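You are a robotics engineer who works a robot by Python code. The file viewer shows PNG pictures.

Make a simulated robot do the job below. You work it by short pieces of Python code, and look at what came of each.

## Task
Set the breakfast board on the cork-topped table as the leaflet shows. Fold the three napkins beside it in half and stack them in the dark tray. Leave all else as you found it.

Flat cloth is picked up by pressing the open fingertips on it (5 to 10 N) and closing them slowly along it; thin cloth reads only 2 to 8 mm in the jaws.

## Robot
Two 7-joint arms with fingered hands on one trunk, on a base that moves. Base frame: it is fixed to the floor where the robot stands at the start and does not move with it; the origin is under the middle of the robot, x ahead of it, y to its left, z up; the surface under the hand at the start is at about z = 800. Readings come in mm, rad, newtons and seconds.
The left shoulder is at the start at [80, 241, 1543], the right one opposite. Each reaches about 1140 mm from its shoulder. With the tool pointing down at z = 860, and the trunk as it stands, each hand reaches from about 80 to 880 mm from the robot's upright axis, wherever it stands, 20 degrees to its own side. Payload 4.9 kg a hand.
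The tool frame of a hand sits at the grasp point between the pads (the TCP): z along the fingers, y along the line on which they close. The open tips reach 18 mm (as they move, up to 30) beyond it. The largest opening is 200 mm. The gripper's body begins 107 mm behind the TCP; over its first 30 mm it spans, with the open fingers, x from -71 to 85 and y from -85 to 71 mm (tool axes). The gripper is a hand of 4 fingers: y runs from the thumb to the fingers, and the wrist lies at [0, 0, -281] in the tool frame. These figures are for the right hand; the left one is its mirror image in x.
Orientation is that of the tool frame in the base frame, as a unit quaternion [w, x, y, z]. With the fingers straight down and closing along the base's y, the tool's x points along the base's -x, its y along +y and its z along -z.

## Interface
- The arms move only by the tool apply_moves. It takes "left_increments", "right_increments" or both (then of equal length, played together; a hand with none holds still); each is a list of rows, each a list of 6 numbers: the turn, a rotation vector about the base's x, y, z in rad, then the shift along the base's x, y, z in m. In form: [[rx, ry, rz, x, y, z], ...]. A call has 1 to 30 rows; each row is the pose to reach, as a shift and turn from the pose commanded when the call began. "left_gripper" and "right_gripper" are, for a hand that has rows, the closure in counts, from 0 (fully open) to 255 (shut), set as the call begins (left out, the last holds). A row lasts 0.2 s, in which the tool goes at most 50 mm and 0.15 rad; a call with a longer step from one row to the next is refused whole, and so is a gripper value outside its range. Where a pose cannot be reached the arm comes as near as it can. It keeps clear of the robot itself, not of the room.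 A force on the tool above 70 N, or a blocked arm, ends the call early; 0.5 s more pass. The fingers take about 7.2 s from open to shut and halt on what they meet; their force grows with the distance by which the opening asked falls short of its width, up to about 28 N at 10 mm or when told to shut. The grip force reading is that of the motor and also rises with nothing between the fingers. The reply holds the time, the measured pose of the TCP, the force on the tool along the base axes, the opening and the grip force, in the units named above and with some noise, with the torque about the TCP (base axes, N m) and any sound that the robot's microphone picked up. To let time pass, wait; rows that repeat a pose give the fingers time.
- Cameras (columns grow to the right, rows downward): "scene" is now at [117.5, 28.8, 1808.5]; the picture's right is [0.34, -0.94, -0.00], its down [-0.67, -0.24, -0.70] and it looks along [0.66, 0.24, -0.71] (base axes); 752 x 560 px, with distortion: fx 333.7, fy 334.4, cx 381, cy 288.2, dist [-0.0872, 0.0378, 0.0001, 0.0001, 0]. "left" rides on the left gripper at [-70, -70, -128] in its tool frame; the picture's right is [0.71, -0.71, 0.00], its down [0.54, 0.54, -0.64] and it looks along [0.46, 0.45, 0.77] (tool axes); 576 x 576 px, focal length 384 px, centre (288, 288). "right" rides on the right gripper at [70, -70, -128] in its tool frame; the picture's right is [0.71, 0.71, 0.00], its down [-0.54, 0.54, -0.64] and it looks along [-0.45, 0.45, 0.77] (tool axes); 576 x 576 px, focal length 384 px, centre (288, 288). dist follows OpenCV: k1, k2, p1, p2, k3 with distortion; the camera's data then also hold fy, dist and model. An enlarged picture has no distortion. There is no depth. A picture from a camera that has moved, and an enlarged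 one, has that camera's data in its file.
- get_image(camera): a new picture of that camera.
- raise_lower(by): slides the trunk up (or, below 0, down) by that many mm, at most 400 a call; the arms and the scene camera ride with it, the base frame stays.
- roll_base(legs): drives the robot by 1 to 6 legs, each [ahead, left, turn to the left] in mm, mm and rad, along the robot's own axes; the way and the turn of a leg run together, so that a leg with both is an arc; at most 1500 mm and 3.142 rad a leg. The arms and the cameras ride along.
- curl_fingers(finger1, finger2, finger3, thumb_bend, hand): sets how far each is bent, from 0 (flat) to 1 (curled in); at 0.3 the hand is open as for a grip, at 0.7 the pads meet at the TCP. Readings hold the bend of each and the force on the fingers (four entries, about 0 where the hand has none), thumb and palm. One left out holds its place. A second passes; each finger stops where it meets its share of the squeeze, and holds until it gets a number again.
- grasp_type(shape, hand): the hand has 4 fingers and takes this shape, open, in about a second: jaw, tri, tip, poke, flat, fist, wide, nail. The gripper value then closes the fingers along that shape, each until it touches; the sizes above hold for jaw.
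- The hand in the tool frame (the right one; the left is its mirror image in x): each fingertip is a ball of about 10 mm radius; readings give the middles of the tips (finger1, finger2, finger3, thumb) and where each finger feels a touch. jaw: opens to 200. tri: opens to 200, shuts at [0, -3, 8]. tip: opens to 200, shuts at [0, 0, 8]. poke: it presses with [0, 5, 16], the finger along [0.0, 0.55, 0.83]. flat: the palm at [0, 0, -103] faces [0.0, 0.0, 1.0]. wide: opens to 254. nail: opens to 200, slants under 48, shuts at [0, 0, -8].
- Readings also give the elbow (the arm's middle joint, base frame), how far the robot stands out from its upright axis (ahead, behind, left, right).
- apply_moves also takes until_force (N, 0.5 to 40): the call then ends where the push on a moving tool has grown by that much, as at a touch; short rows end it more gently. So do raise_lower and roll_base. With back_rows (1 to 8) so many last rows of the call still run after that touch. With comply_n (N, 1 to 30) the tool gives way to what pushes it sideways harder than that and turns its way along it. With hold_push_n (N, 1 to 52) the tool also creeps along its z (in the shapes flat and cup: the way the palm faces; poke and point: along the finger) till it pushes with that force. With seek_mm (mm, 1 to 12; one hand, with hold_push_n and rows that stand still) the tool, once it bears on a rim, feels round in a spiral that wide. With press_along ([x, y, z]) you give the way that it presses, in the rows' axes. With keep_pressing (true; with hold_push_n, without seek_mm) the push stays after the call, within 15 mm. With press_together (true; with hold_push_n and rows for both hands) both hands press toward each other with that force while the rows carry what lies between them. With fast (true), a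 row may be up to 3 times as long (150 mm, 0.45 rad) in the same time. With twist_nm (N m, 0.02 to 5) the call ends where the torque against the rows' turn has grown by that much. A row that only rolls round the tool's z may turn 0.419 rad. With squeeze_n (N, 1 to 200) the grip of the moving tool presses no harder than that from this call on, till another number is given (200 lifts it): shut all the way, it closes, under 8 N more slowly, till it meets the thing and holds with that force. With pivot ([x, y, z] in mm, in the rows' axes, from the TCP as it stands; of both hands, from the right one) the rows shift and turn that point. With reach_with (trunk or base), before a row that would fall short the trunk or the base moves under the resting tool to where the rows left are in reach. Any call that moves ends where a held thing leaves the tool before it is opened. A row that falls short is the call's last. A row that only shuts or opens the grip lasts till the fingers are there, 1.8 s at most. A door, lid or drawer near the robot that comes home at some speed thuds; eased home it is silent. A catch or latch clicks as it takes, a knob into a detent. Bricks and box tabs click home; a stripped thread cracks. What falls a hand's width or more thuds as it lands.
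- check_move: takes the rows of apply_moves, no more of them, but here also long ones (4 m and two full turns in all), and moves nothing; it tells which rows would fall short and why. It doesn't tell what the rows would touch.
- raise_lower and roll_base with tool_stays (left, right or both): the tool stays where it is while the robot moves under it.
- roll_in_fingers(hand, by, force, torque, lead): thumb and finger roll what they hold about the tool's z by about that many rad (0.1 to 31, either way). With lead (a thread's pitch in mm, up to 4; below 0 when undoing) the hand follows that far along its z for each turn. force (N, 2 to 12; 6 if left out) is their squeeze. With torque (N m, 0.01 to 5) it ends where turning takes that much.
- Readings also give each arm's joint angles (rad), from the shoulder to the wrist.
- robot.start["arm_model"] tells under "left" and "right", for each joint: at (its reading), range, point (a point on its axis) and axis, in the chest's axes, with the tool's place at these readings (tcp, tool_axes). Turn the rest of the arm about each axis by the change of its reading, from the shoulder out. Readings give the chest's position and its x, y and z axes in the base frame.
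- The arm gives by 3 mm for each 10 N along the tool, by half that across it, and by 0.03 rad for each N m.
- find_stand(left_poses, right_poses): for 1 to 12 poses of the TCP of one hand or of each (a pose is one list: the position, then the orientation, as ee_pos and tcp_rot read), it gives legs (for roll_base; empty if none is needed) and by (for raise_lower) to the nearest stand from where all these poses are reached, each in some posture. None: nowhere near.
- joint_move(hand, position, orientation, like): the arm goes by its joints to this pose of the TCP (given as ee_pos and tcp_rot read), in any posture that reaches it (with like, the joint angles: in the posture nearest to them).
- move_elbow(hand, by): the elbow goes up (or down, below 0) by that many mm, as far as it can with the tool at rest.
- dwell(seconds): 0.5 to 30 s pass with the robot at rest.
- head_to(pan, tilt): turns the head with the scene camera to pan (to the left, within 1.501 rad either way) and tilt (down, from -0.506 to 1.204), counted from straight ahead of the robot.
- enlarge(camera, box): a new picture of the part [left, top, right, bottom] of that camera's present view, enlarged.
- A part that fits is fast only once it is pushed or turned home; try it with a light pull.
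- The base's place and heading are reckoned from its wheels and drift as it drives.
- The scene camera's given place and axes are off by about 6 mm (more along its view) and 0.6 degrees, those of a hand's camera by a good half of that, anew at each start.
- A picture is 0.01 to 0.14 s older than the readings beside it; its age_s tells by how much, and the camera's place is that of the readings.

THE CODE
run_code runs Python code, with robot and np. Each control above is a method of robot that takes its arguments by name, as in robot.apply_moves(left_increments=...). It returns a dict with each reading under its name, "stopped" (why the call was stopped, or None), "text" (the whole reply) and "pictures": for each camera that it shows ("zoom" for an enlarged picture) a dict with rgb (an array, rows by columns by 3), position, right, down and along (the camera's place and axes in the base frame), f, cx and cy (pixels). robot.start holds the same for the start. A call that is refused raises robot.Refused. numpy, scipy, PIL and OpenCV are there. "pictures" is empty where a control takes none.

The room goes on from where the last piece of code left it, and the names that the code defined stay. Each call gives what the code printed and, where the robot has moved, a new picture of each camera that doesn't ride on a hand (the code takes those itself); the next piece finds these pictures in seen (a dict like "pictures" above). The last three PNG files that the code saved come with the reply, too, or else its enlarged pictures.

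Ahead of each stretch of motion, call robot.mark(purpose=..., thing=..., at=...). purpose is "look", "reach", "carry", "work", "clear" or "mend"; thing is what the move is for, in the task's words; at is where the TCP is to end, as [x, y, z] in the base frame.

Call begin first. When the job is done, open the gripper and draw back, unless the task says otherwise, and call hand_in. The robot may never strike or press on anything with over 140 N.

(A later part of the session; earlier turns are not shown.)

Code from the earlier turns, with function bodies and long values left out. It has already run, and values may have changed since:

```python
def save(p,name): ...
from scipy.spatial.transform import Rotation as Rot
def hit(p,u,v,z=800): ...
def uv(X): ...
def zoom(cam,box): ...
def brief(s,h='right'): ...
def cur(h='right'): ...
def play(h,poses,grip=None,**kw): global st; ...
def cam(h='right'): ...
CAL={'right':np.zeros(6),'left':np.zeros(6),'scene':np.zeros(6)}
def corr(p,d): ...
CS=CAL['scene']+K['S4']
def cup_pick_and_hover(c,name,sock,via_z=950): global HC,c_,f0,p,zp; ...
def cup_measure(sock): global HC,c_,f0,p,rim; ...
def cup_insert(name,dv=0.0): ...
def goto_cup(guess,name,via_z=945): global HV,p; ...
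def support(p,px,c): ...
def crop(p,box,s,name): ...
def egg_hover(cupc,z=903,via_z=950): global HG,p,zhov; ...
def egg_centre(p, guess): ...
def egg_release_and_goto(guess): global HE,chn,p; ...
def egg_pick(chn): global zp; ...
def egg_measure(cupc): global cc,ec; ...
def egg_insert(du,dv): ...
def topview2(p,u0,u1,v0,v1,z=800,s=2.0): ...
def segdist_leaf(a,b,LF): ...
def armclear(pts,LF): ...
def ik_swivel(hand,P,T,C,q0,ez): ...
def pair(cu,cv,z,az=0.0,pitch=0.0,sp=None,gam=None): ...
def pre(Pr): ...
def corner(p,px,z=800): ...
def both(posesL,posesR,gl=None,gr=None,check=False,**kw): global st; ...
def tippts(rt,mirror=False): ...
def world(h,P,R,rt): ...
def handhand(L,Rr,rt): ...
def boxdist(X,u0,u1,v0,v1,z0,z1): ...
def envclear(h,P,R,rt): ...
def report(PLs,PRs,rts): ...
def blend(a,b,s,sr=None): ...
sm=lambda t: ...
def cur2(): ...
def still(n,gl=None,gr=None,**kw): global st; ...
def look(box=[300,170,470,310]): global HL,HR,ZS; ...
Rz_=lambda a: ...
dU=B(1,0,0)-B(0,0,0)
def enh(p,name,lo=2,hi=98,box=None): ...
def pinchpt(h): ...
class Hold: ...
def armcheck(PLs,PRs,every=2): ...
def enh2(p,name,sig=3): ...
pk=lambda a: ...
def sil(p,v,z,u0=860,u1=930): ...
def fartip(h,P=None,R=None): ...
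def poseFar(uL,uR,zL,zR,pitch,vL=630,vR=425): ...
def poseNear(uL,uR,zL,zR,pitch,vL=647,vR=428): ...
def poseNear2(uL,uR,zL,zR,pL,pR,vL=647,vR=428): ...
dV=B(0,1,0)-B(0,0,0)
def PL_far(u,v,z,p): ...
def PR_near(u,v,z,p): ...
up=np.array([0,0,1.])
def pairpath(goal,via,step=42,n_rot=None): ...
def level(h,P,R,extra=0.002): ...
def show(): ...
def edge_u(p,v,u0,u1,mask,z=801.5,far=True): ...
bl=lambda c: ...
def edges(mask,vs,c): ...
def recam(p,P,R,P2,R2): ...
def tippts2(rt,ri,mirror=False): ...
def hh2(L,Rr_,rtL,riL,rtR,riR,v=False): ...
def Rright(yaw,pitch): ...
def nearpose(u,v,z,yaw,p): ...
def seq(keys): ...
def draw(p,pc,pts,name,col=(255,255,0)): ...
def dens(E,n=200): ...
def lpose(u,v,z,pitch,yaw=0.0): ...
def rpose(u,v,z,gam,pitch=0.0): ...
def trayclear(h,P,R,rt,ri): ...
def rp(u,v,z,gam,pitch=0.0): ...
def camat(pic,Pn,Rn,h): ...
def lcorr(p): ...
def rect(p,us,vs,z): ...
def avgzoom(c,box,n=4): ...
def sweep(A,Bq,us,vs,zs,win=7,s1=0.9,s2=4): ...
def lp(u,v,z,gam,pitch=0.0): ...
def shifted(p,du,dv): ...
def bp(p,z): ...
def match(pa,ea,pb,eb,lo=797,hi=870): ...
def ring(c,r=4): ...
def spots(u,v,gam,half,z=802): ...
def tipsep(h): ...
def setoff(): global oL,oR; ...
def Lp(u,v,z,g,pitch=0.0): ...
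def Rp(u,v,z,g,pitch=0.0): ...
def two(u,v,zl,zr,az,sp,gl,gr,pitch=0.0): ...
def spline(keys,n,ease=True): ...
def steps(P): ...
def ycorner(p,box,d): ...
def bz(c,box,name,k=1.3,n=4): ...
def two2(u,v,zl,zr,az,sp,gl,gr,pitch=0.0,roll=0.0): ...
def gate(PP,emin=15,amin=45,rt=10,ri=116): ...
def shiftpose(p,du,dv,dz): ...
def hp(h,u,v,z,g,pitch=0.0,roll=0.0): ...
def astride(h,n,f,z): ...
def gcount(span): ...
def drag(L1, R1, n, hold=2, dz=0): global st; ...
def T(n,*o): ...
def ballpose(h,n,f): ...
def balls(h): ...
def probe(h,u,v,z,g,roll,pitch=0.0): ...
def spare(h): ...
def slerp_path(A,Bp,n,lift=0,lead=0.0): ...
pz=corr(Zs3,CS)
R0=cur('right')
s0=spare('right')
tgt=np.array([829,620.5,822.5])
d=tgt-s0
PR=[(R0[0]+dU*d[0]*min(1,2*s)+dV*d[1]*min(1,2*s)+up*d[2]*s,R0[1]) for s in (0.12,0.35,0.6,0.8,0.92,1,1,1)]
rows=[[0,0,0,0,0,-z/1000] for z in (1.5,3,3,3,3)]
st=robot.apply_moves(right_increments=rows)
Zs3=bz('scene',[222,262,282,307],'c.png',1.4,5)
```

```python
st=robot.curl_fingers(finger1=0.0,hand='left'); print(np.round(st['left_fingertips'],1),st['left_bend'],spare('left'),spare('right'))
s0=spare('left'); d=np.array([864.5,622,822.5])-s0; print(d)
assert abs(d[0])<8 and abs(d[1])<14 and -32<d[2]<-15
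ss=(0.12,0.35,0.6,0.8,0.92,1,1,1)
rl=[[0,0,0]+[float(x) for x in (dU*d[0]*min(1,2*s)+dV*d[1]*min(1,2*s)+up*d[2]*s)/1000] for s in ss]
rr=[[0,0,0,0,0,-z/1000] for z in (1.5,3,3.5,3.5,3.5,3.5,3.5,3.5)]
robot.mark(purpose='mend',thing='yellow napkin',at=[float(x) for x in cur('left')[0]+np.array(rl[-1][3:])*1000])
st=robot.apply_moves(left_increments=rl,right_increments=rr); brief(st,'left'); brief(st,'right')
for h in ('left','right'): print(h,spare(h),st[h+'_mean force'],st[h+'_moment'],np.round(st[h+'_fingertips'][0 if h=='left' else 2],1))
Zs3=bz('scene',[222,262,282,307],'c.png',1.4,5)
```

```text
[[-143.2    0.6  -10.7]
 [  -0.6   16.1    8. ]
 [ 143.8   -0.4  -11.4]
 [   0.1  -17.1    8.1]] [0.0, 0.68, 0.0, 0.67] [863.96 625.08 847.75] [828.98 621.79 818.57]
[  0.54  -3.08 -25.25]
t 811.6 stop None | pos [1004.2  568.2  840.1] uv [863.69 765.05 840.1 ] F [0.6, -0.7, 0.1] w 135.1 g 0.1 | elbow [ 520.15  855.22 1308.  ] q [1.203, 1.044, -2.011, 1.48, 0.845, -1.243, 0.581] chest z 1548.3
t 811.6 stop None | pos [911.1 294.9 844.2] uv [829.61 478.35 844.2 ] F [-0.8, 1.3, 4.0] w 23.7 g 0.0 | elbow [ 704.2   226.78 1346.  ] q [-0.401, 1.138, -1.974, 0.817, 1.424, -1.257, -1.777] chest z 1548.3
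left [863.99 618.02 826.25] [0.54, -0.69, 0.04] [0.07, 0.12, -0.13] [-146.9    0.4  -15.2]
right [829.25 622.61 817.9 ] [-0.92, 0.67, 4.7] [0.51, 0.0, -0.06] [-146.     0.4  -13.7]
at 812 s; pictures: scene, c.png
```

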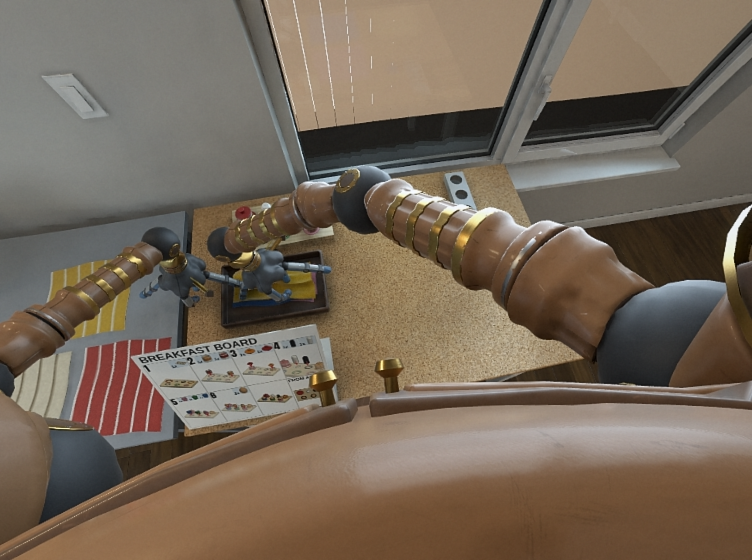

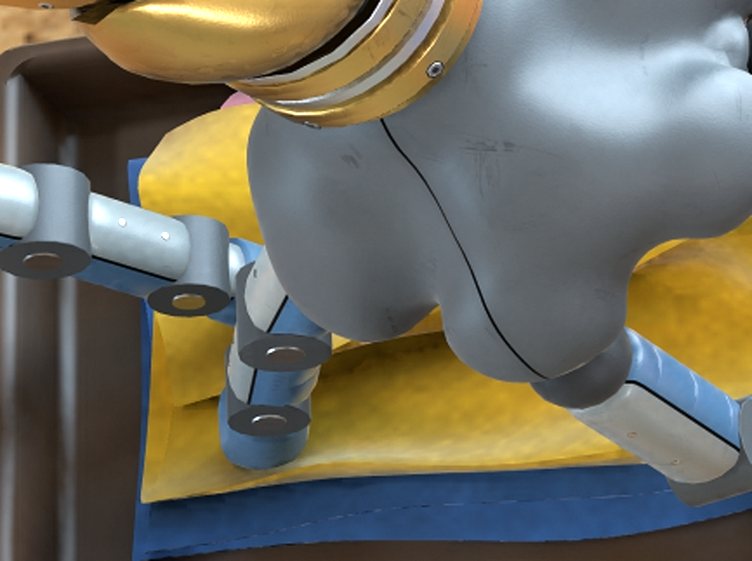

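```python
rl=[[0,0,0]+[float(x) for x in (dV*a+up*b)/1000] for a,b in ((3,-1),(4.5,-3),(4.5,-5),(4.5,-5.5),(4.5,-5.5),(4.5,-5.5))]
st=robot.apply_moves(left_increments=rl); brief(st,'left')
for h in ('left','right'): print(h,spare(h),st.get(h+'_mean force'),st[h+'_moment'],np.round(st[h+'_fingertips'][0 if h=='left' else 2],1))
Zs3=bz('scene',[222,262,282,307],'c.png',1.4,5)
```

```text
t 812.9 stop None | pos [1005.   571.7  835.3] uv [863.74 768.64 835.3 ] F [-0.3, -2.1, 2.0] w 128.4 g 0.1 | elbow [ 520.92  856.4  1310.  ] q [1.201, 1.047, -2.018, 1.461, 0.86, -1.22, 0.567] chest z 1548.5
left [863.87 628.15 819.39] [-0.25, -2.12, 2.03] [-0.19, 0.06, -0.2] [-141.     0.2  -10.5]
right [829.3  622.38 817.82] [-0.48, 1.81, 3.48] [0.48, 0.0, -0.12] [-146.     0.4  -13.7]
at 813 s; pictures: scene, c.png
```

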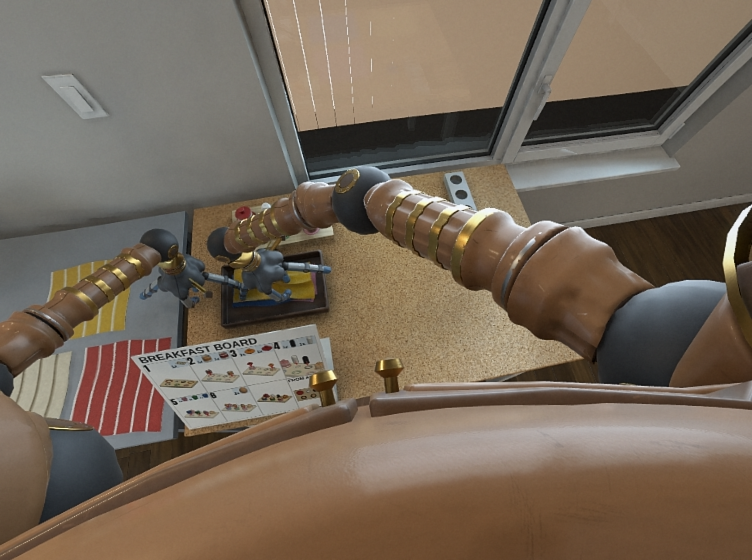

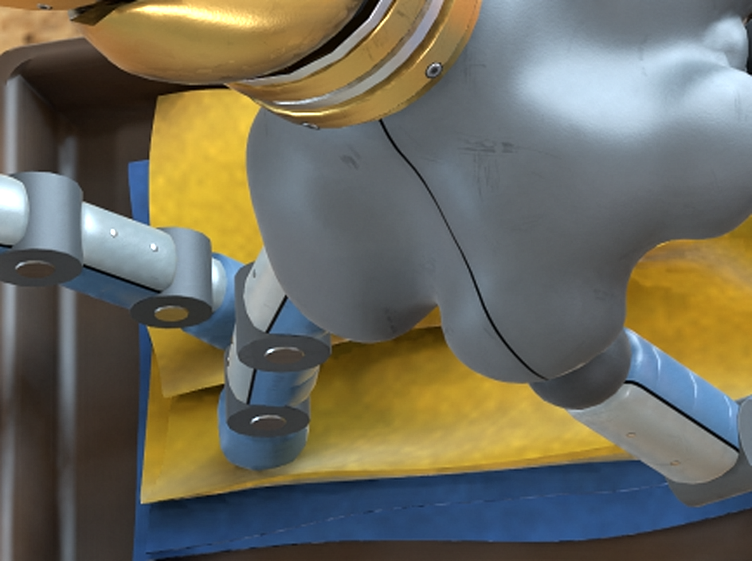

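```python
rl=[[0,0,0]+[float(x) for x in (dU*a-dV*a*0.06-up*min(0.8,a*0.06))/1000] for a in (2,6,11,16,21,24,25,25,25)]
robot.mark(purpose='work',thing='yellow napkin',at=[float(x) for x in cur('left')[0]+np.array(rl[-1][3:])*1000])
st=robot.apply_moves(left_increments=rl); brief(st,'left')
for h in ('left','right'): print(h,spare(h),st.get(h+'_mean force'),st[h+'_moment'],np.round(st[h+'_fingertips'][0 if h=='left' else 2],1))
Zs3=bz('scene',[222,262,282,307],'c.png',1.4,5); HR=cam('right'); save(HR,'b.png')
```

```text
t 815.0 stop None | pos [1029.   565.5  834.6] uv [888.51 767.58 834.6 ] F [-2.1, -0.1, 2.8] w 127.3 g 0.0 | elbow [ 540.88  844.3  1308.  ] q [1.143, 1.04, -1.974, 1.386, 0.887, -1.213, 0.529] chest z 1548.5
left [886.55 628.57 819.17] [-2.04, -0.27, 2.67] [-0.38, 0.0, -0.41] [-139.5   -0.7  -10.3]
right [829.56 622.37 818.15] [-0.78, 0.69, 4.56] [0.62, 0.01, -0.1] [-146.3    0.2  -13.4]
at 815 s; pictures: scene, c.png, b.png
```

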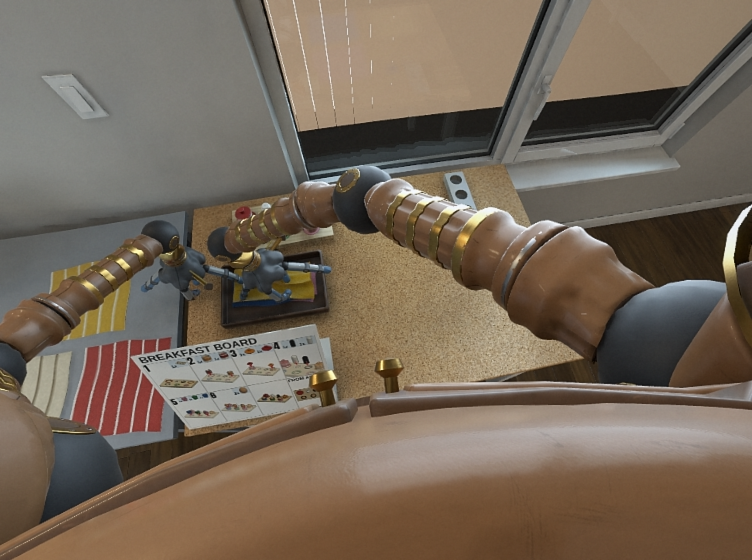

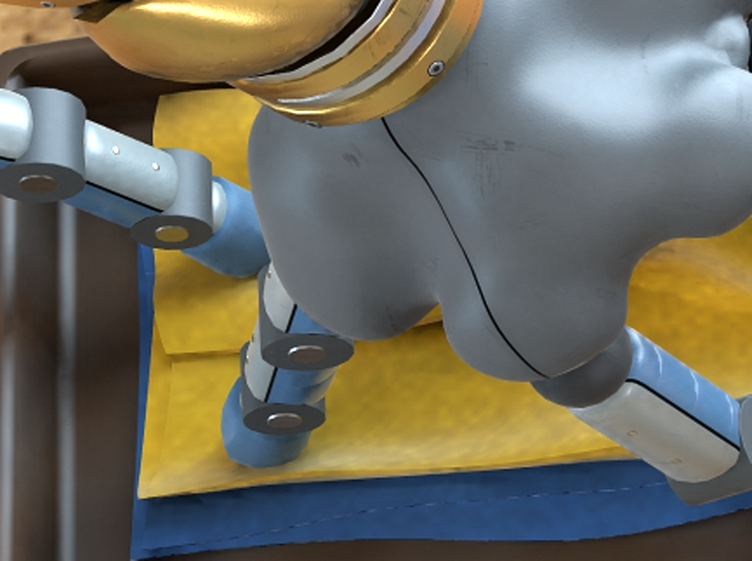

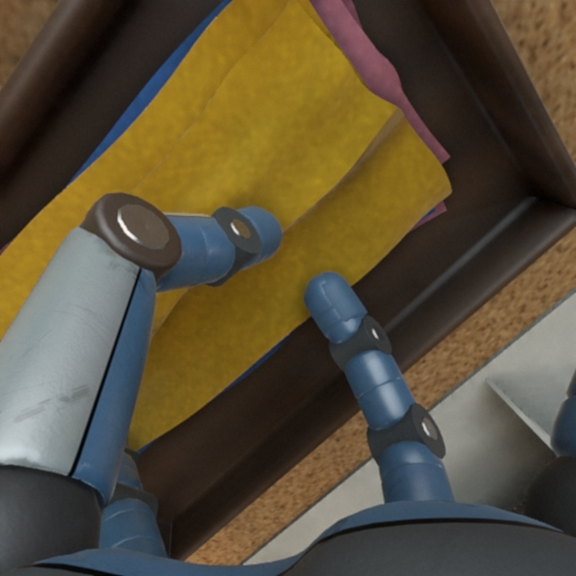

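```python
rl=[[0,0,0]+[float(x) for x in (dU*a-dV*a*0.03)/1000] for a in (2,6,11,17,22,26,28,28,28)]
P,R=cur('left'); print(trayclear('left',P+dU*28,R,16,140)); assert min(trayclear('left',P+dU*28,R,16,140))>8
robot.mark(purpose='work',thing='yellow napkin',at=[float(x) for x in P+np.array(rl[-1][3:])*1000])
st=robot.apply_moves(left_increments=rl); brief(st,'left')
for h in ('left','right'): print(h,spare(h),st.get(h+'_mean force'),st[h+'_moment'],np.round(st[h+'_fingertips'][0 if h=='left' else 2],1))
Zs3=bz('scene',[222,260,282,305],'c.png',1.4,5); HR=cam('right'); save(HR,'b.png')
```

```text
[123.9, 13.2, 250.8, 26.9]
t 817.2 stop None | pos [1056.4  558.3  834.3] uv [916.81 766.25 834.3 ] F [-1.5, 0.3, 1.7] w 127.6 g 0.1 | elbow [ 565.38  830.1  1311.  ] q [1.068, 1.04, -1.939, 1.297, 0.916, -1.199, 0.508] chest z 1549.4
left [916.54 627.27 817.78] [-1.73, 0.13, 1.49] [-0.18, -0.17, -0.27] [-139.6    0.2  -10. ]
right [830.73 624.25 817.75] [0.87, -0.36, 3.67] [0.28, 0.28, -0.29] [-148.5    0.2  -14.8]
at 818 s; pictures: scene, c.png, b.png
```

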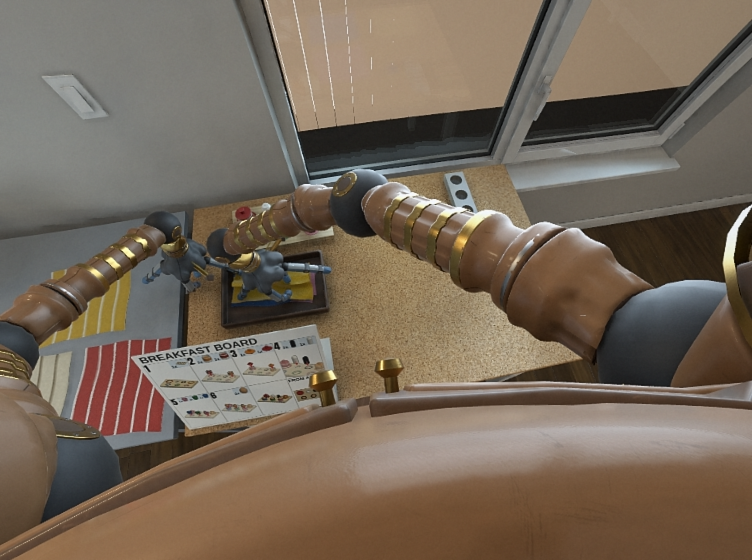

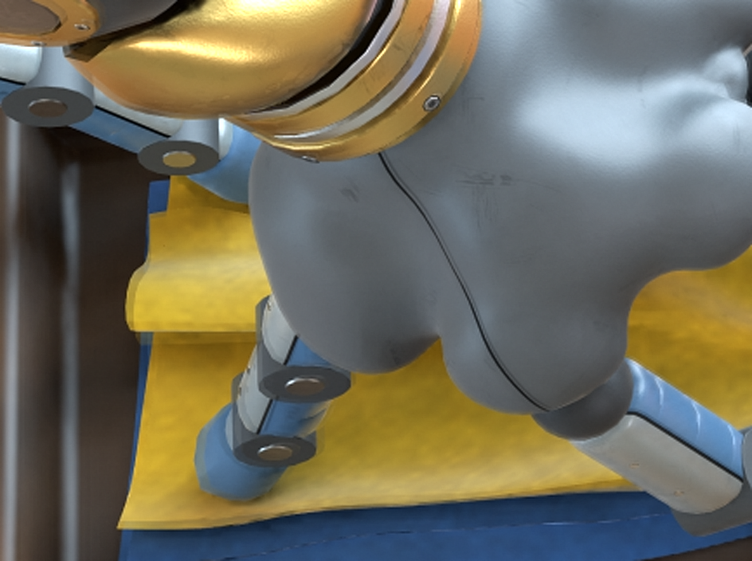

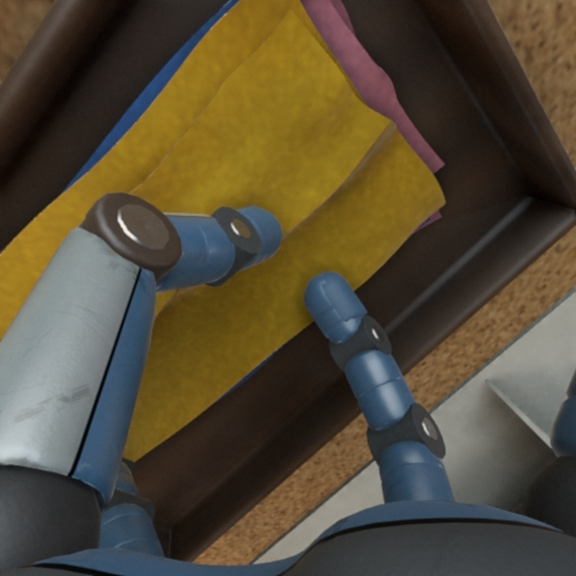

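```python
rl=[[0,0,0]+[float(x) for x in (dU*a+dV*b+up*c)/1000] for a,b,c in ((0,0,6),(0,1,16),(-2,6,27),(-5,16,36),(-8,26,42),(-9,30,44))]
robot.mark(purpose='clear',thing='yellow napkin',at=[float(x) for x in cur('left')[0]+np.array(rl[-1][3:])*1000])
st=robot.apply_moves(left_increments=rl); brief(st,'left')
for h in ('left','right'): print(h,spare(h))
Zs3=bz('scene',[222,260,282,305],'c.png',1.4,6); pz=corr(Zs3,CS); HL=cam('left'); save(HL,'a.png')
```

```text
t 819.4 stop None | pos [1054.2  590.   877.7] uv [908.05 796.8  877.7 ] F [-0.1, -1.3, -1.1] w 127.3 g 0.1 | elbow [ 545.22  857.5  1332.  ] q [1.148, 1.094, -1.925, 1.398, 0.93, -1.258, 0.489] chest z 1549.4
left [907.96 657.94 860.16]
right [829.71 630.13 818.78]
at 819 s; pictures: scene, c.png, a.png
```

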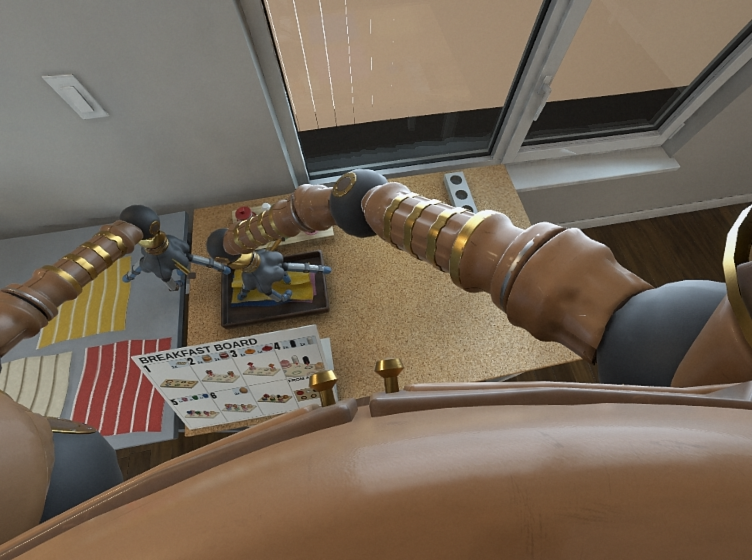

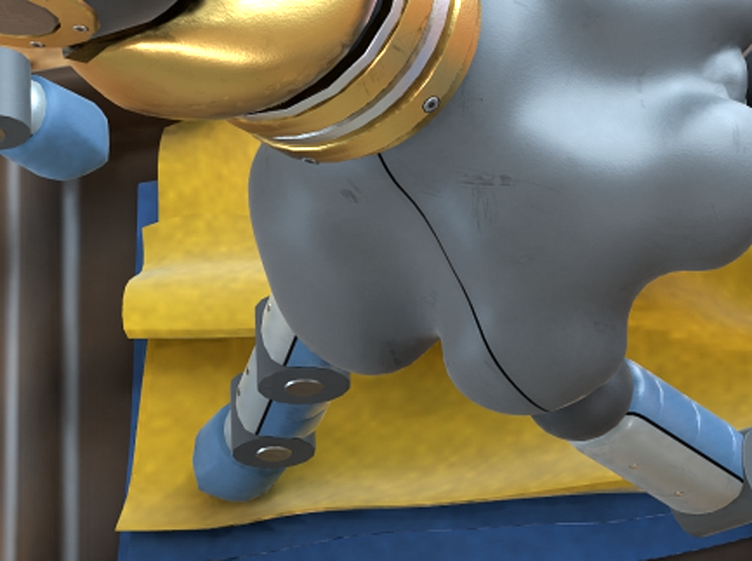

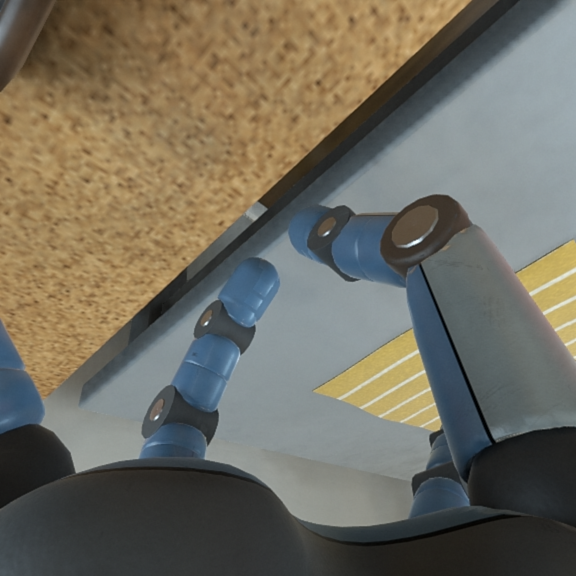

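```python
for n,a in [('top corner',(143,226)),('top edge',(200,214)),('top edge',(245,205)),('bottom corner',(163,128)),('crest',(128,337)),('crest',(240,337)),('hump',(200,268)),('fold',(118,530)),('blue far',(139,184))]: print(n,[uv(hit(pz,*a,z)).round().tolist() for z in (816,822,828)])
print(st.get('right_wrist_force'),st['right_moment'],np.round(st['right_fingertips'],1),st['right_bend'],np.round(st['left_fingertips'],1))
Zs4=bz('scene',[226,266,250,292],'c.png',1.3,8)
```

```text
top corner [[908.0, 656.0, 816.0], [905.0, 653.0, 822.0], [902.0, 651.0, 828.0]]
top edge [[909.0, 641.0, 816.0], [906.0, 638.0, 822.0], [902.0, 636.0, 828.0]]
top edge [[909.0, 629.0, 816.0], [906.0, 627.0, 822.0], [903.0, 624.0, 828.0]]
bottom corner [[937.0, 650.0, 816.0], [933.0, 647.0, 822.0], [930.0, 645.0, 828.0]]
crest [[876.0, 660.0, 816.0], [873.0, 658.0, 822.0], [870.0, 655.0, 828.0]]
crest [[871.0, 631.0, 816.0], [868.0, 629.0, 822.0], [864.0, 627.0, 828.0]]
hump [[893.0, 641.0, 816.0], [890.0, 639.0, 822.0], [886.0, 637.0, 828.0]]
fold [[822.0, 664.0, 816.0], [819.0, 661.0, 822.0], [816.0, 659.0, 828.0]]
blue far [[921.0, 656.0, 816.0], [918.0, 654.0, 822.0], [914.0, 652.0, 828.0]]
[1.4, 1.2, -0.9] [-0.05, 0.27, -0.21] [[ 145.9    0.4  -12.6]
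 [   0.5   21.6    7.6]
 [-153.2    0.2  -20.4]
 [  -0.2  -21.2    7.9]] [0.0, 0.66, 0.0, 0.65] [[-139.6    0.2  -10. ]
 [  -0.6   16.1    8. ]
 [ 143.8   -0.4  -11.4]
 [   0.1  -17.1    8.1]]
at 819 s; pictures: c.png
```

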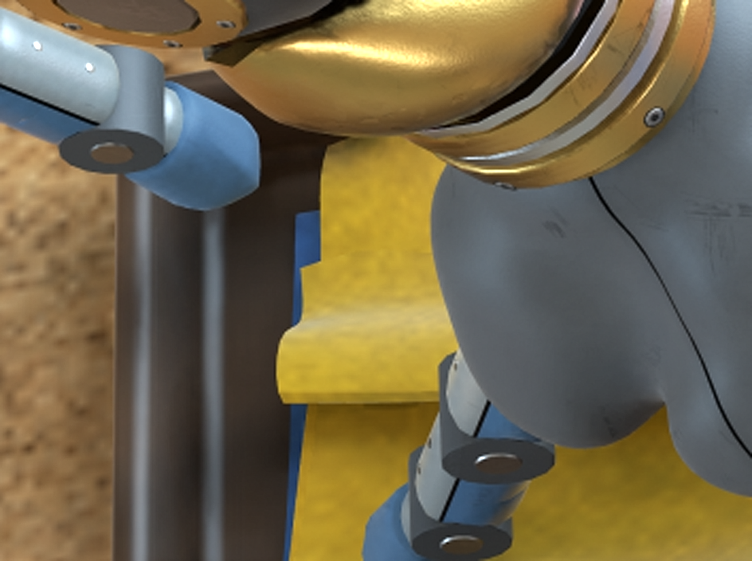

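```python
s0=spare('left'); d=np.array([886,631,817.5])-s0; print(d)
ss=(0.08,0.25,0.45,0.65,0.82,0.93,1,1,1,1); sl=(0.15,0.45,0.75,0.95,1,1,1,1,1,1)
rl=[[0,0,0]+[float(x) for x in (dU*d[0]*a+dV*d[1]*a+up*d[2]*s)/1000] for s,a in zip(ss,sl)]
rr=[[float(x) for x in -dU*np.radians(2.2)*s]+[float(x) for x in dV*2.0*s/1000] for s in (0.3,0.7,1,1,1,1,1,1,1,1)]
PL=[(cur('left')[0]+np.array(r[3:])*1000,cur('left')[1]) for r in rl]; Rr=(cur('right')[0]+dV*2,Rot.from_rotvec(rr[-1][:3]).as_matrix()@cur('right')[1])
print(round(min(hh2(p,Rr,16,140,21,153) for p in PL),1),[min(trayclear('left',*p,16,140)) for p in PL]); assert min(hh2(p,Rr,16,140,21,153) for p in PL)>10
robot.mark(purpose='mend',thing='yellow napkin',at=[float(x) for x in PL[-1][0]])
st=robot.apply_moves(left_increments=rl,right_increments=rr); brief(st,'left'); brief(st,'right')
for h in ('left','right'): print(h,spare(h),st[h+'_mean force'],st[h+'_moment'],np.round(st[h+'_fingertips'][0 if h=='left' else 2],1))
Zs3=bz('scene',[222,260,282,305],'c.png',1.4,5)
```

```text
[-21.96 -26.94 -42.66]
35.9 [26.7, 29.1, 30.8, 30.2, 28.1, 25.8, 24.6, 24.6, 24.6, 24.6]
t 821.9 stop None | pos [1026.5  568.   835.6] uv [885.54 769.51 835.6 ] F [-0.7, -1.3, 2.8] w 127.6 g 0.1 | elbow [ 537.53  845.63 1308.  ] q [1.152, 1.037, -1.976, 1.395, 0.876, -1.218, 0.538] chest z 1549.3
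t 821.9 stop None | pos [911.7 298.  844.5] uv [829.55 481.51 844.5 ] F [0.8, -0.5, 4.5] w 23.7 g 0.1 | elbow [ 692.62  242.72 1343.  ] q [-0.45, 1.127, -1.96, 0.742, 1.438, -1.283, -1.803] chest z 1549.3
left [885.67 630.51 819.25] [-0.72, -1.42, 2.91] [-0.09, -0.15, -0.06] [-139.6    0.2  -10. ]
right [829.68 633.75 817.89] [0.79, -0.64, 4.61] [0.65, -0.05, -0.13] [-153.2    0.2  -20.4]
at 822 s; pictures: scene, c.png
```

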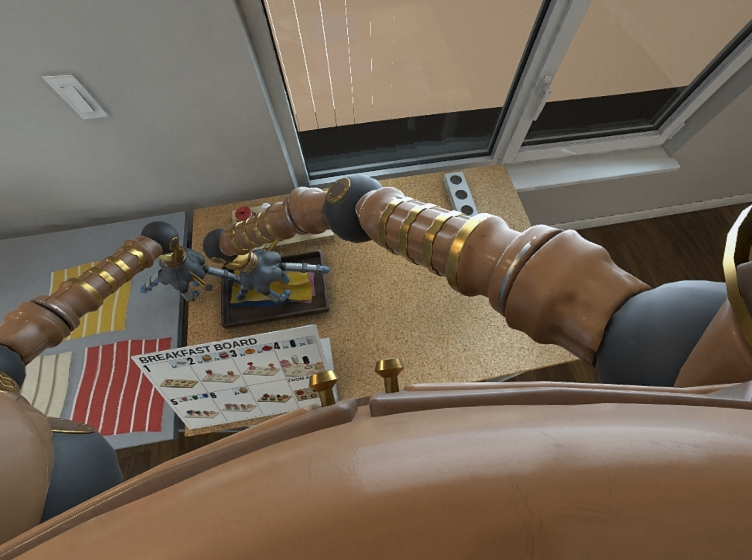

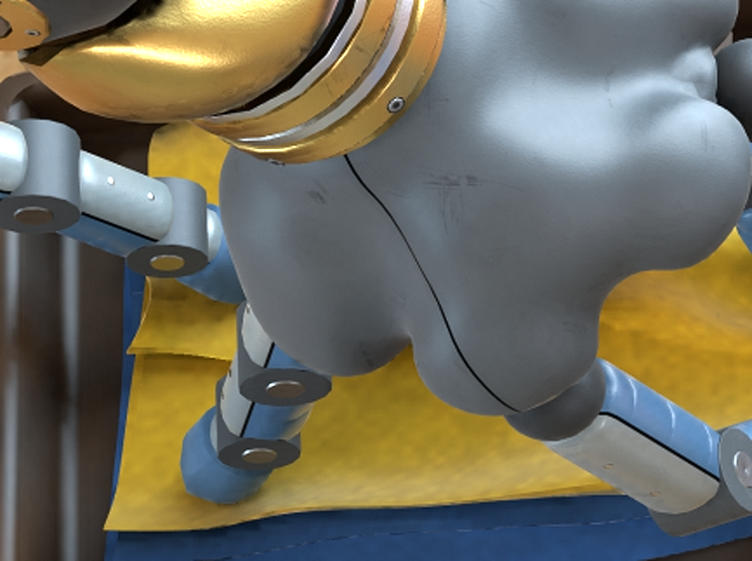

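```python
ss=(0.06,0.2,0.36,0.52,0.68,0.83,0.95,1,1,1)
rl=[[0,0,0]+[float(x) for x in (dU*24*s-dV*1*s-up*0.5*s)/1000] for s in ss]
rr=[[0,0,0]+[float(x) for x in (-dU*17*s-dV*3*s)/1000] for s in ss]
P,R=cur('right'); print(trayclear('right',P-dU*17,R,21,153),envclear('right',P-dU*17,R,21))
robot.mark(purpose='work',thing='yellow napkin',at=[float(x) for x in cur('left')[0]+np.array(rl[-1][3:])*1000])
st=robot.apply_moves(left_increments=rl,right_increments=rr); brief(st,'left'); brief(st,'right')
for h in ('left','right'): print(h,spare(h),st[h+'_mean force'],st[h+'_moment'],np.round(st[h+'_fingertips'][0 if h=='left' else 2],1))
Zs3=bz('scene',[222,263,282,308],'c.png',1.4,5); HR=cam('right'); save(HR,'b.png')
```

```text
[22.4, 73.6, 56.0, 50.1] {'leaf': np.float64(143.18816272883285), 'tray': np.float64(22.40805557088246), 'board': np.float64(122.29059912057238), 'holder': np.float64(494.15845430737795)}
t 824.4 stop None | pos [1050.1  561.8  835.3] uv [909.92 768.36 835.3 ] F [-3.1, 0.1, 1.5] w 127.6 g 0.1 | elbow [ 559.45  833.94 1311.  ] q [1.087, 1.042, -1.948, 1.319, 0.909, -1.203, 0.511] chest z 1549.6
t 824.4 stop None | pos [895.8 297.7 844.4] uv [814.06 477.9  844.4 ] F [3.5, 1.7, 5.8] w 23.7 g 0.1 | elbow [ 699.03  231.81 1345.  ] q [-0.419, 1.131, -1.972, 0.826, 1.414, -1.29, -1.728] chest z 1549.6
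left [908.32 629.15 819.54] [-3.09, 0.2, 1.75] [-0.26, -0.31, -0.29] [-139.7   -0.9  -10.6]
right [816.73 630.64 817.94] [3.59, 1.65, 5.79] [0.61, -0.45, -0.56] [-153.6   -0.1  -21.1]
at 825 s; pictures: scene, c.png, b.png
```

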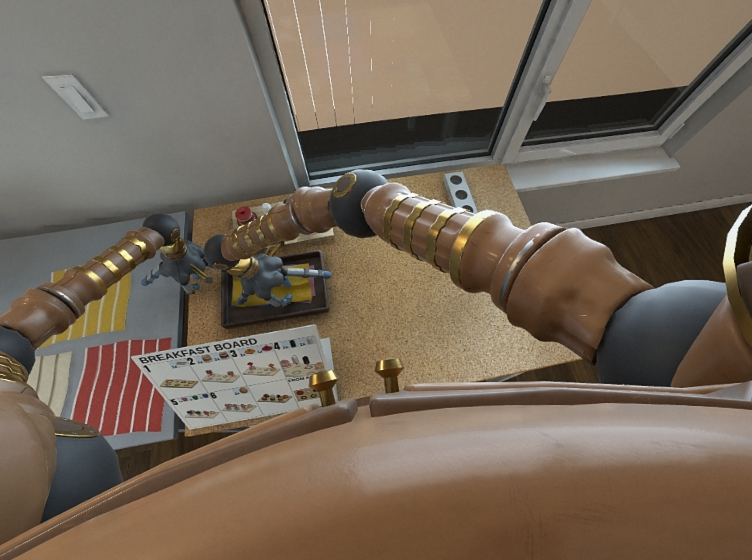

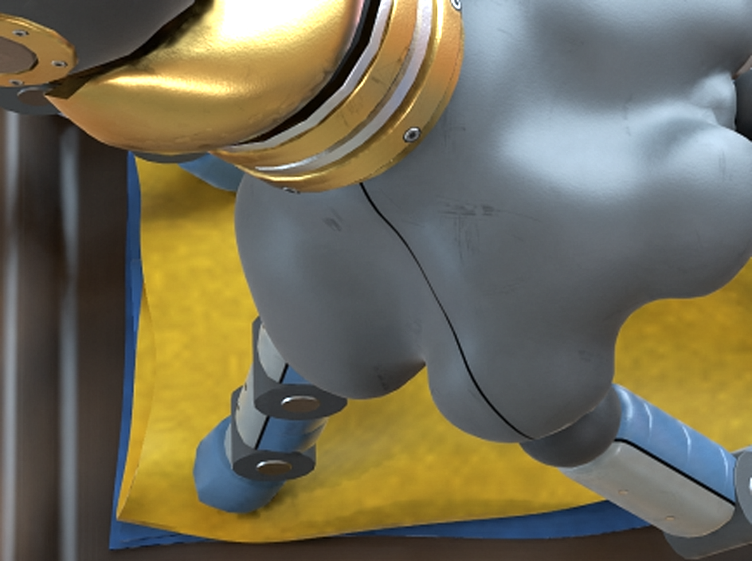

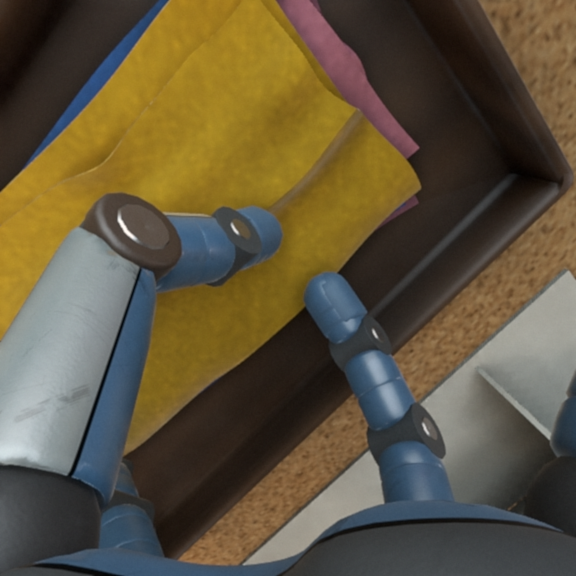

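```python
cL,cR=cur('left'),cur('right')
TL=hp('left',850,800,985,0); TRp=hp('right',825,415,990,8)
PL=[(cL[0]+up*z-dU*a,cL[1]) for z,a in ((4,1.5),(12,2),(26,2))]; PR=[(cR[0]+up*z+dU*a,cR[1]) for z,a in ((5,2),(14,3),(28,3))]
from scipy.spatial.transform import Slerp
def cont(A,Bp,n):
    S=Slerp([0,1],Rot.from_matrix([A[1],Bp[1]])); w=np.r_[0.8,np.ones(n-3),0.7,0.35]; s=np.cumsum(w)/w.sum(); out=[]
    for x in s:
        x=min(x,1.0); d=Bp[0]-A[0]; out.append((A[0]+np.r_[d[:2]*x**1.4,d[2]*x],S(x).as_matrix()))
    return out
PL+=cont(PL[-1],TL,8); PR+=cont(PR[-1],TRp,8)
PL,PR=gate(list(zip(PL,PR)),emin=8,rt=21,ri=146)
robot.mark(purpose='clear',thing='yellow napkin',at=[float(x) for x in TRp[0]])
both(PL,PR)
Zs2=bz('scene',[218,245,332,332],'c.png',1.35,5); HR=bz('right',[0,0,420,420],'b.png',1.2); HL=cam('left')
```

```text
(22, 0.028) (21, 0.05) 62.0 {'leaf': 129, 'tray': 21, 'board': 76, 'holder': 441} [130, 144]
t 827.3 stop None | pos [998.1 606.  984.2] uv [849.85 800.75 984.2 ] F [0.1, -2.1, -0.6] w 127.3 g 0.0 | elbow [ 463.29  915.69 1379.  ] q [1.388, 1.208, -1.869, 1.693, 1.148, -1.34, 0.412] chest z 1549.2
t 827.3 stop None | pos [890.8 232.3 988.4] uv [822.8  412.89 988.4 ] F [-1.3, -0.2, 0.4] w 23.7 g 0.0 | elbow [ 788.71   41.32 1442.  ] q [0.075, 1.367, -1.986, 1.581, 1.34, -1.196, -1.696] chest z 1549.2
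at 827 s; pictures: scene, c.png, b.png
```

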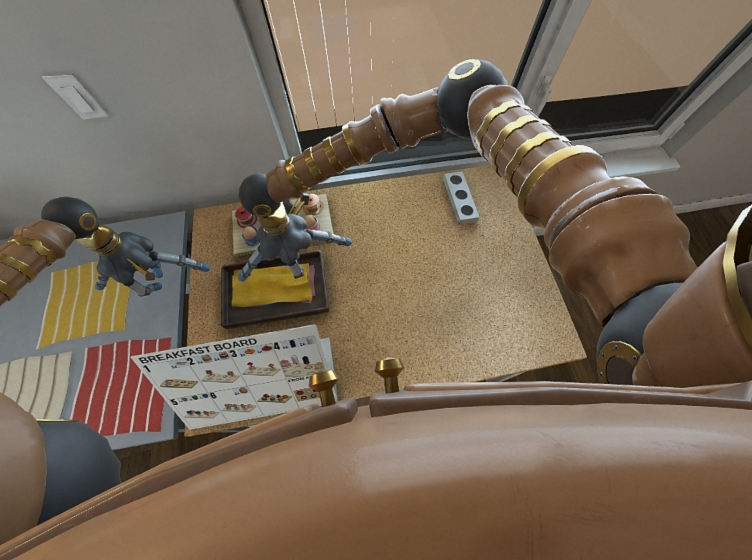

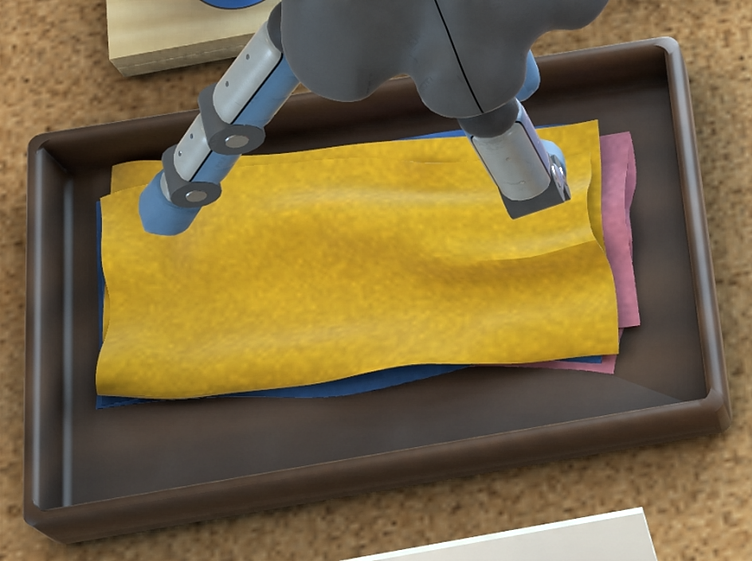

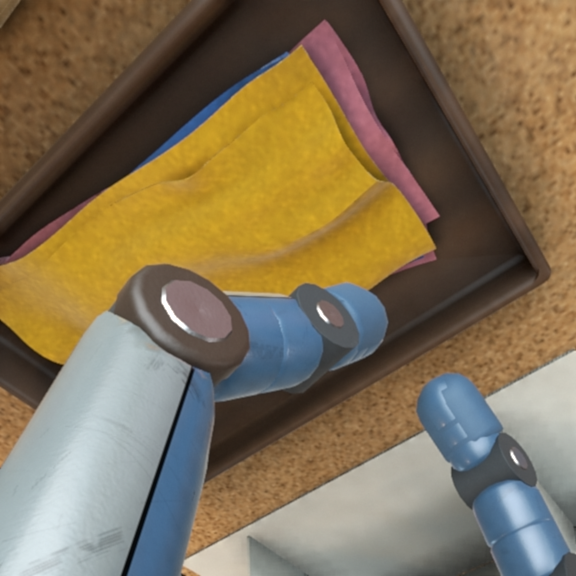

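```python
pz=corr(Zs2,CS); pr=corr(HR,CAL['right'])
T('bottom right',(pz,598,120),(pr,300,46)); T('fold right',(pz,618,353),(pr,436,249)); T('pink far right',(pz,631,131),(pr,325,20))
for n,a in [('top right corner',(316,85)),('top edge',(260,122)),('top edge',(190,176)),('top edge',(130,193)),('top edge',(60,248)),('bottom edge',(240,92)),('bottom edge',(170,150)),('bottom edge',(100,195)),('bottom edge',(20,258))]: print(n,[uv(hit(pr,*a,z)).round().tolist() for z in (820,828)])
for n,a in [('top left corner',(102,197)),('bottom left',(112,165)),('bottom edge',(260,153)),('bottom edge',(400,140)),('fold left',(97,394)),('fold',(250,392)),('fold',(400,366)),('fold',(520,362)),('blue near left',(97,408)),('blue far left',(97,202))]: print(n,[uv(hit(pz,*a,z)).round().tolist() for z in (816,824)])
Zs3=bz('scene',[224,258,274,296],'c.png',1.3,8); Zr=bz('right',[0,90,200,290],'b.png',1.2,5)
```

```text
bottom right [903.  403.7 833. ] [0.7, 0.7]
fold right [781.7 410.5 815.8] [0.4, 0.4]
pink far right [903.8 390.4 814.3] [0.8, 0.8]
top right corner [[887.0, 411.0, 820.0], [887.0, 410.0, 828.0]]
top edge [[891.0, 444.0, 820.0], [892.0, 442.0, 828.0]]
top edge [[895.0, 492.0, 820.0], [895.0, 488.0, 828.0]]
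top edge [[908.0, 524.0, 820.0], [908.0, 520.0, 828.0]]
top edge [[913.0, 582.0, 820.0], [912.0, 576.0, 828.0]]
bottom edge [[906.0, 442.0, 820.0], [906.0, 440.0, 828.0]]
bottom edge [[909.0, 490.0, 820.0], [909.0, 487.0, 828.0]]
bottom edge [[917.0, 538.0, 820.0], [917.0, 533.0, 828.0]]
bottom edge [[923.0, 605.0, 820.0], [922.0, 598.0, 828.0]]
top left corner [[918.0, 658.0, 816.0], [914.0, 655.0, 824.0]]
bottom left [[936.0, 652.0, 816.0], [931.0, 649.0, 824.0]]
bottom edge [[928.0, 578.0, 816.0], [923.0, 575.0, 824.0]]
bottom edge [[921.0, 507.0, 816.0], [916.0, 505.0, 824.0]]
fold left [[810.0, 662.0, 816.0], [806.0, 659.0, 824.0]]
fold [[797.0, 589.0, 816.0], [793.0, 586.0, 824.0]]
fold [[796.0, 516.0, 816.0], [792.0, 514.0, 824.0]]
fold [[786.0, 458.0, 816.0], [783.0, 456.0, 824.0]]
blue near left [[803.0, 662.0, 816.0], [799.0, 659.0, 824.0]]
blue far left [[916.0, 660.0, 816.0], [911.0, 657.0, 824.0]]
at 827 s; pictures: c.png, b.png
```

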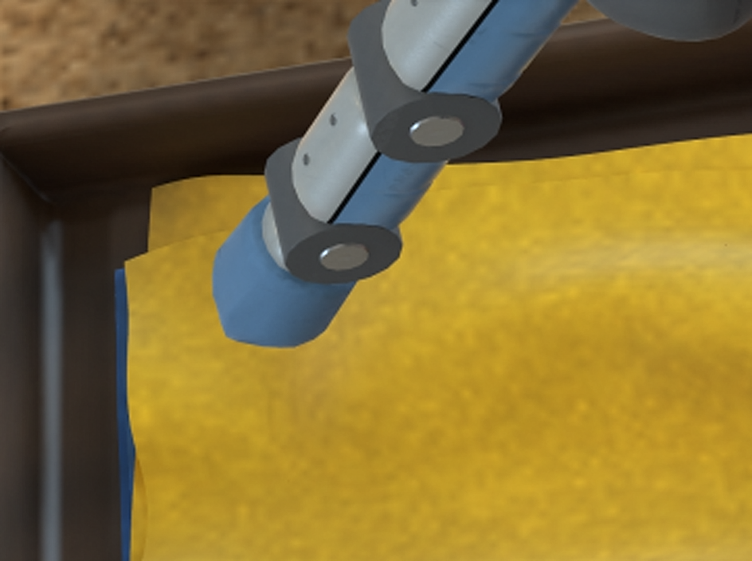

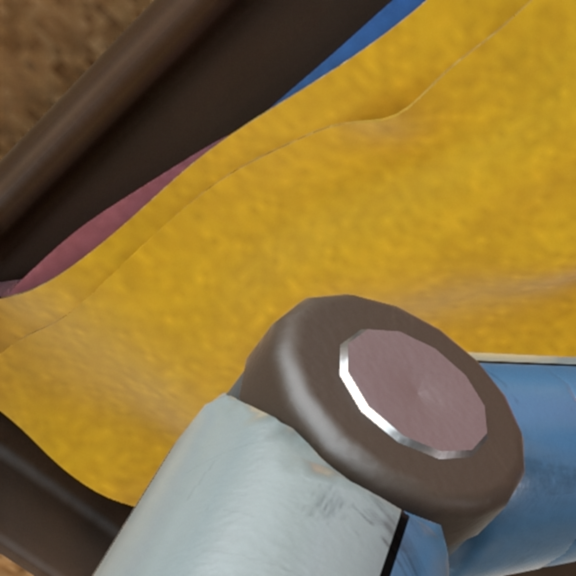

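```python
Zr=bz('right',[190,0,370,230],'b.png',1.25,6); Zs3=bz('scene',[292,258,328,310],'c.png',1.35,8)
T('pink top corner',(pz,639,325),(pr,439,216)); T('pink bottom corner',(pz,613,373),(pr,436,260))
```

```text
pink top corner [795.9 398.9 812.6] [0.3, 0.3]
pink bottom corner [773.9 415.  810.7] [0.6, 0.6]
at 827 s; pictures: b.png, c.png
```

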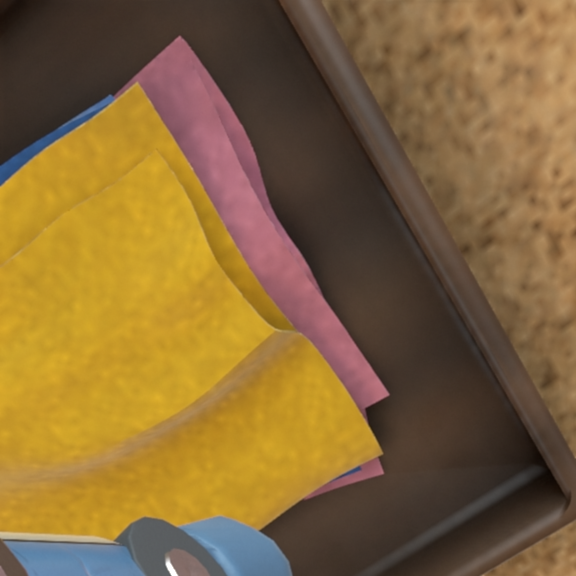

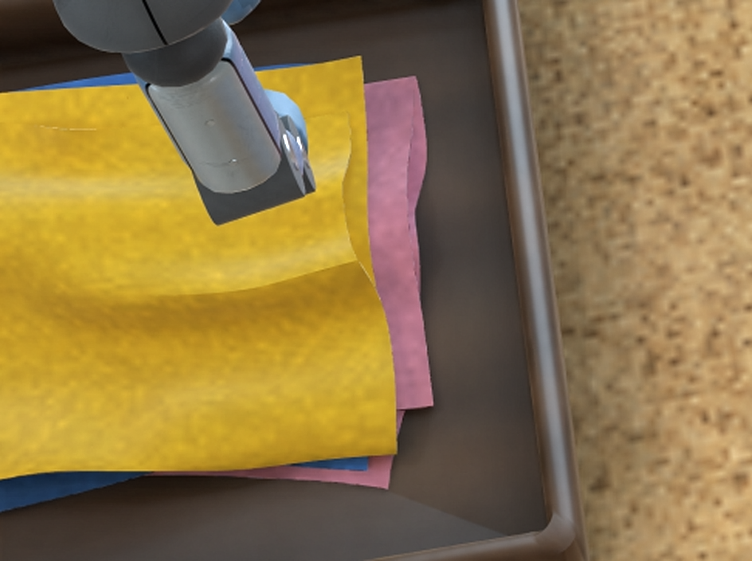

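```python
cL,cR=cur('left'),cur('right')
TL=hp('left',840,880,1100,0); TRp=hp('right',740,40,1080,8)
n=16
PL=slerp_path(cL,TL,n); PR=slerp_path(cR,TRp,n,lift=25)
PL,PR=gate(list(zip(PL,PR)),emin=25,rt=110,ri=146)
robot.mark(purpose='clear',thing='napkins in the tray',at=[float(x) for x in TRp[0]])
both(PL,PR,gl=0,gr=0)
st=robot.dwell(seconds=3.0); print(st['left_gripper_width'],st['right_gripper_width'])
Zs2=bz('scene',[218,245,332,332],'a.png',1.3,4); Zb=bz('scene',[222,182,345,265],'b.png',1.1,4); Za=zoom('scene',[120,150,600,450]); save(Za,'c.png')
```

```text
(10, 0.001) (30, 0.003) 101.3 {'leaf': 77, 'tray': 146, 'board': 118, 'holder': 313} [208, 239]
t 830.9 stop None | pos [1005.6  685.6 1100. ] uv [ 840.59  880.17 1100.  ] F [-0.6, -1.1, -1.9] w 198.3 g 0.1 | elbow [ 431.34  945.69 1445.  ] q [1.473, 1.351, -1.731, 1.707, 1.325, -1.445, 0.267] chest z 1549.0
t 830.9 stop None | pos [ 731.9 -114.8 1080.2] uv [ 739.75   40.29 1080.2 ] F [1.3, 2.9, 0.1] w 200.2 g 0.1 | elbow [ 644.04 -306.48 1576.  ] q [0.944, 1.682, -2.168, 2.307, 1.223, -1.052, -1.85] chest z 1549.0
198.3 200.2
at 834 s; pictures: scene, a.png, b.png, c.png
```

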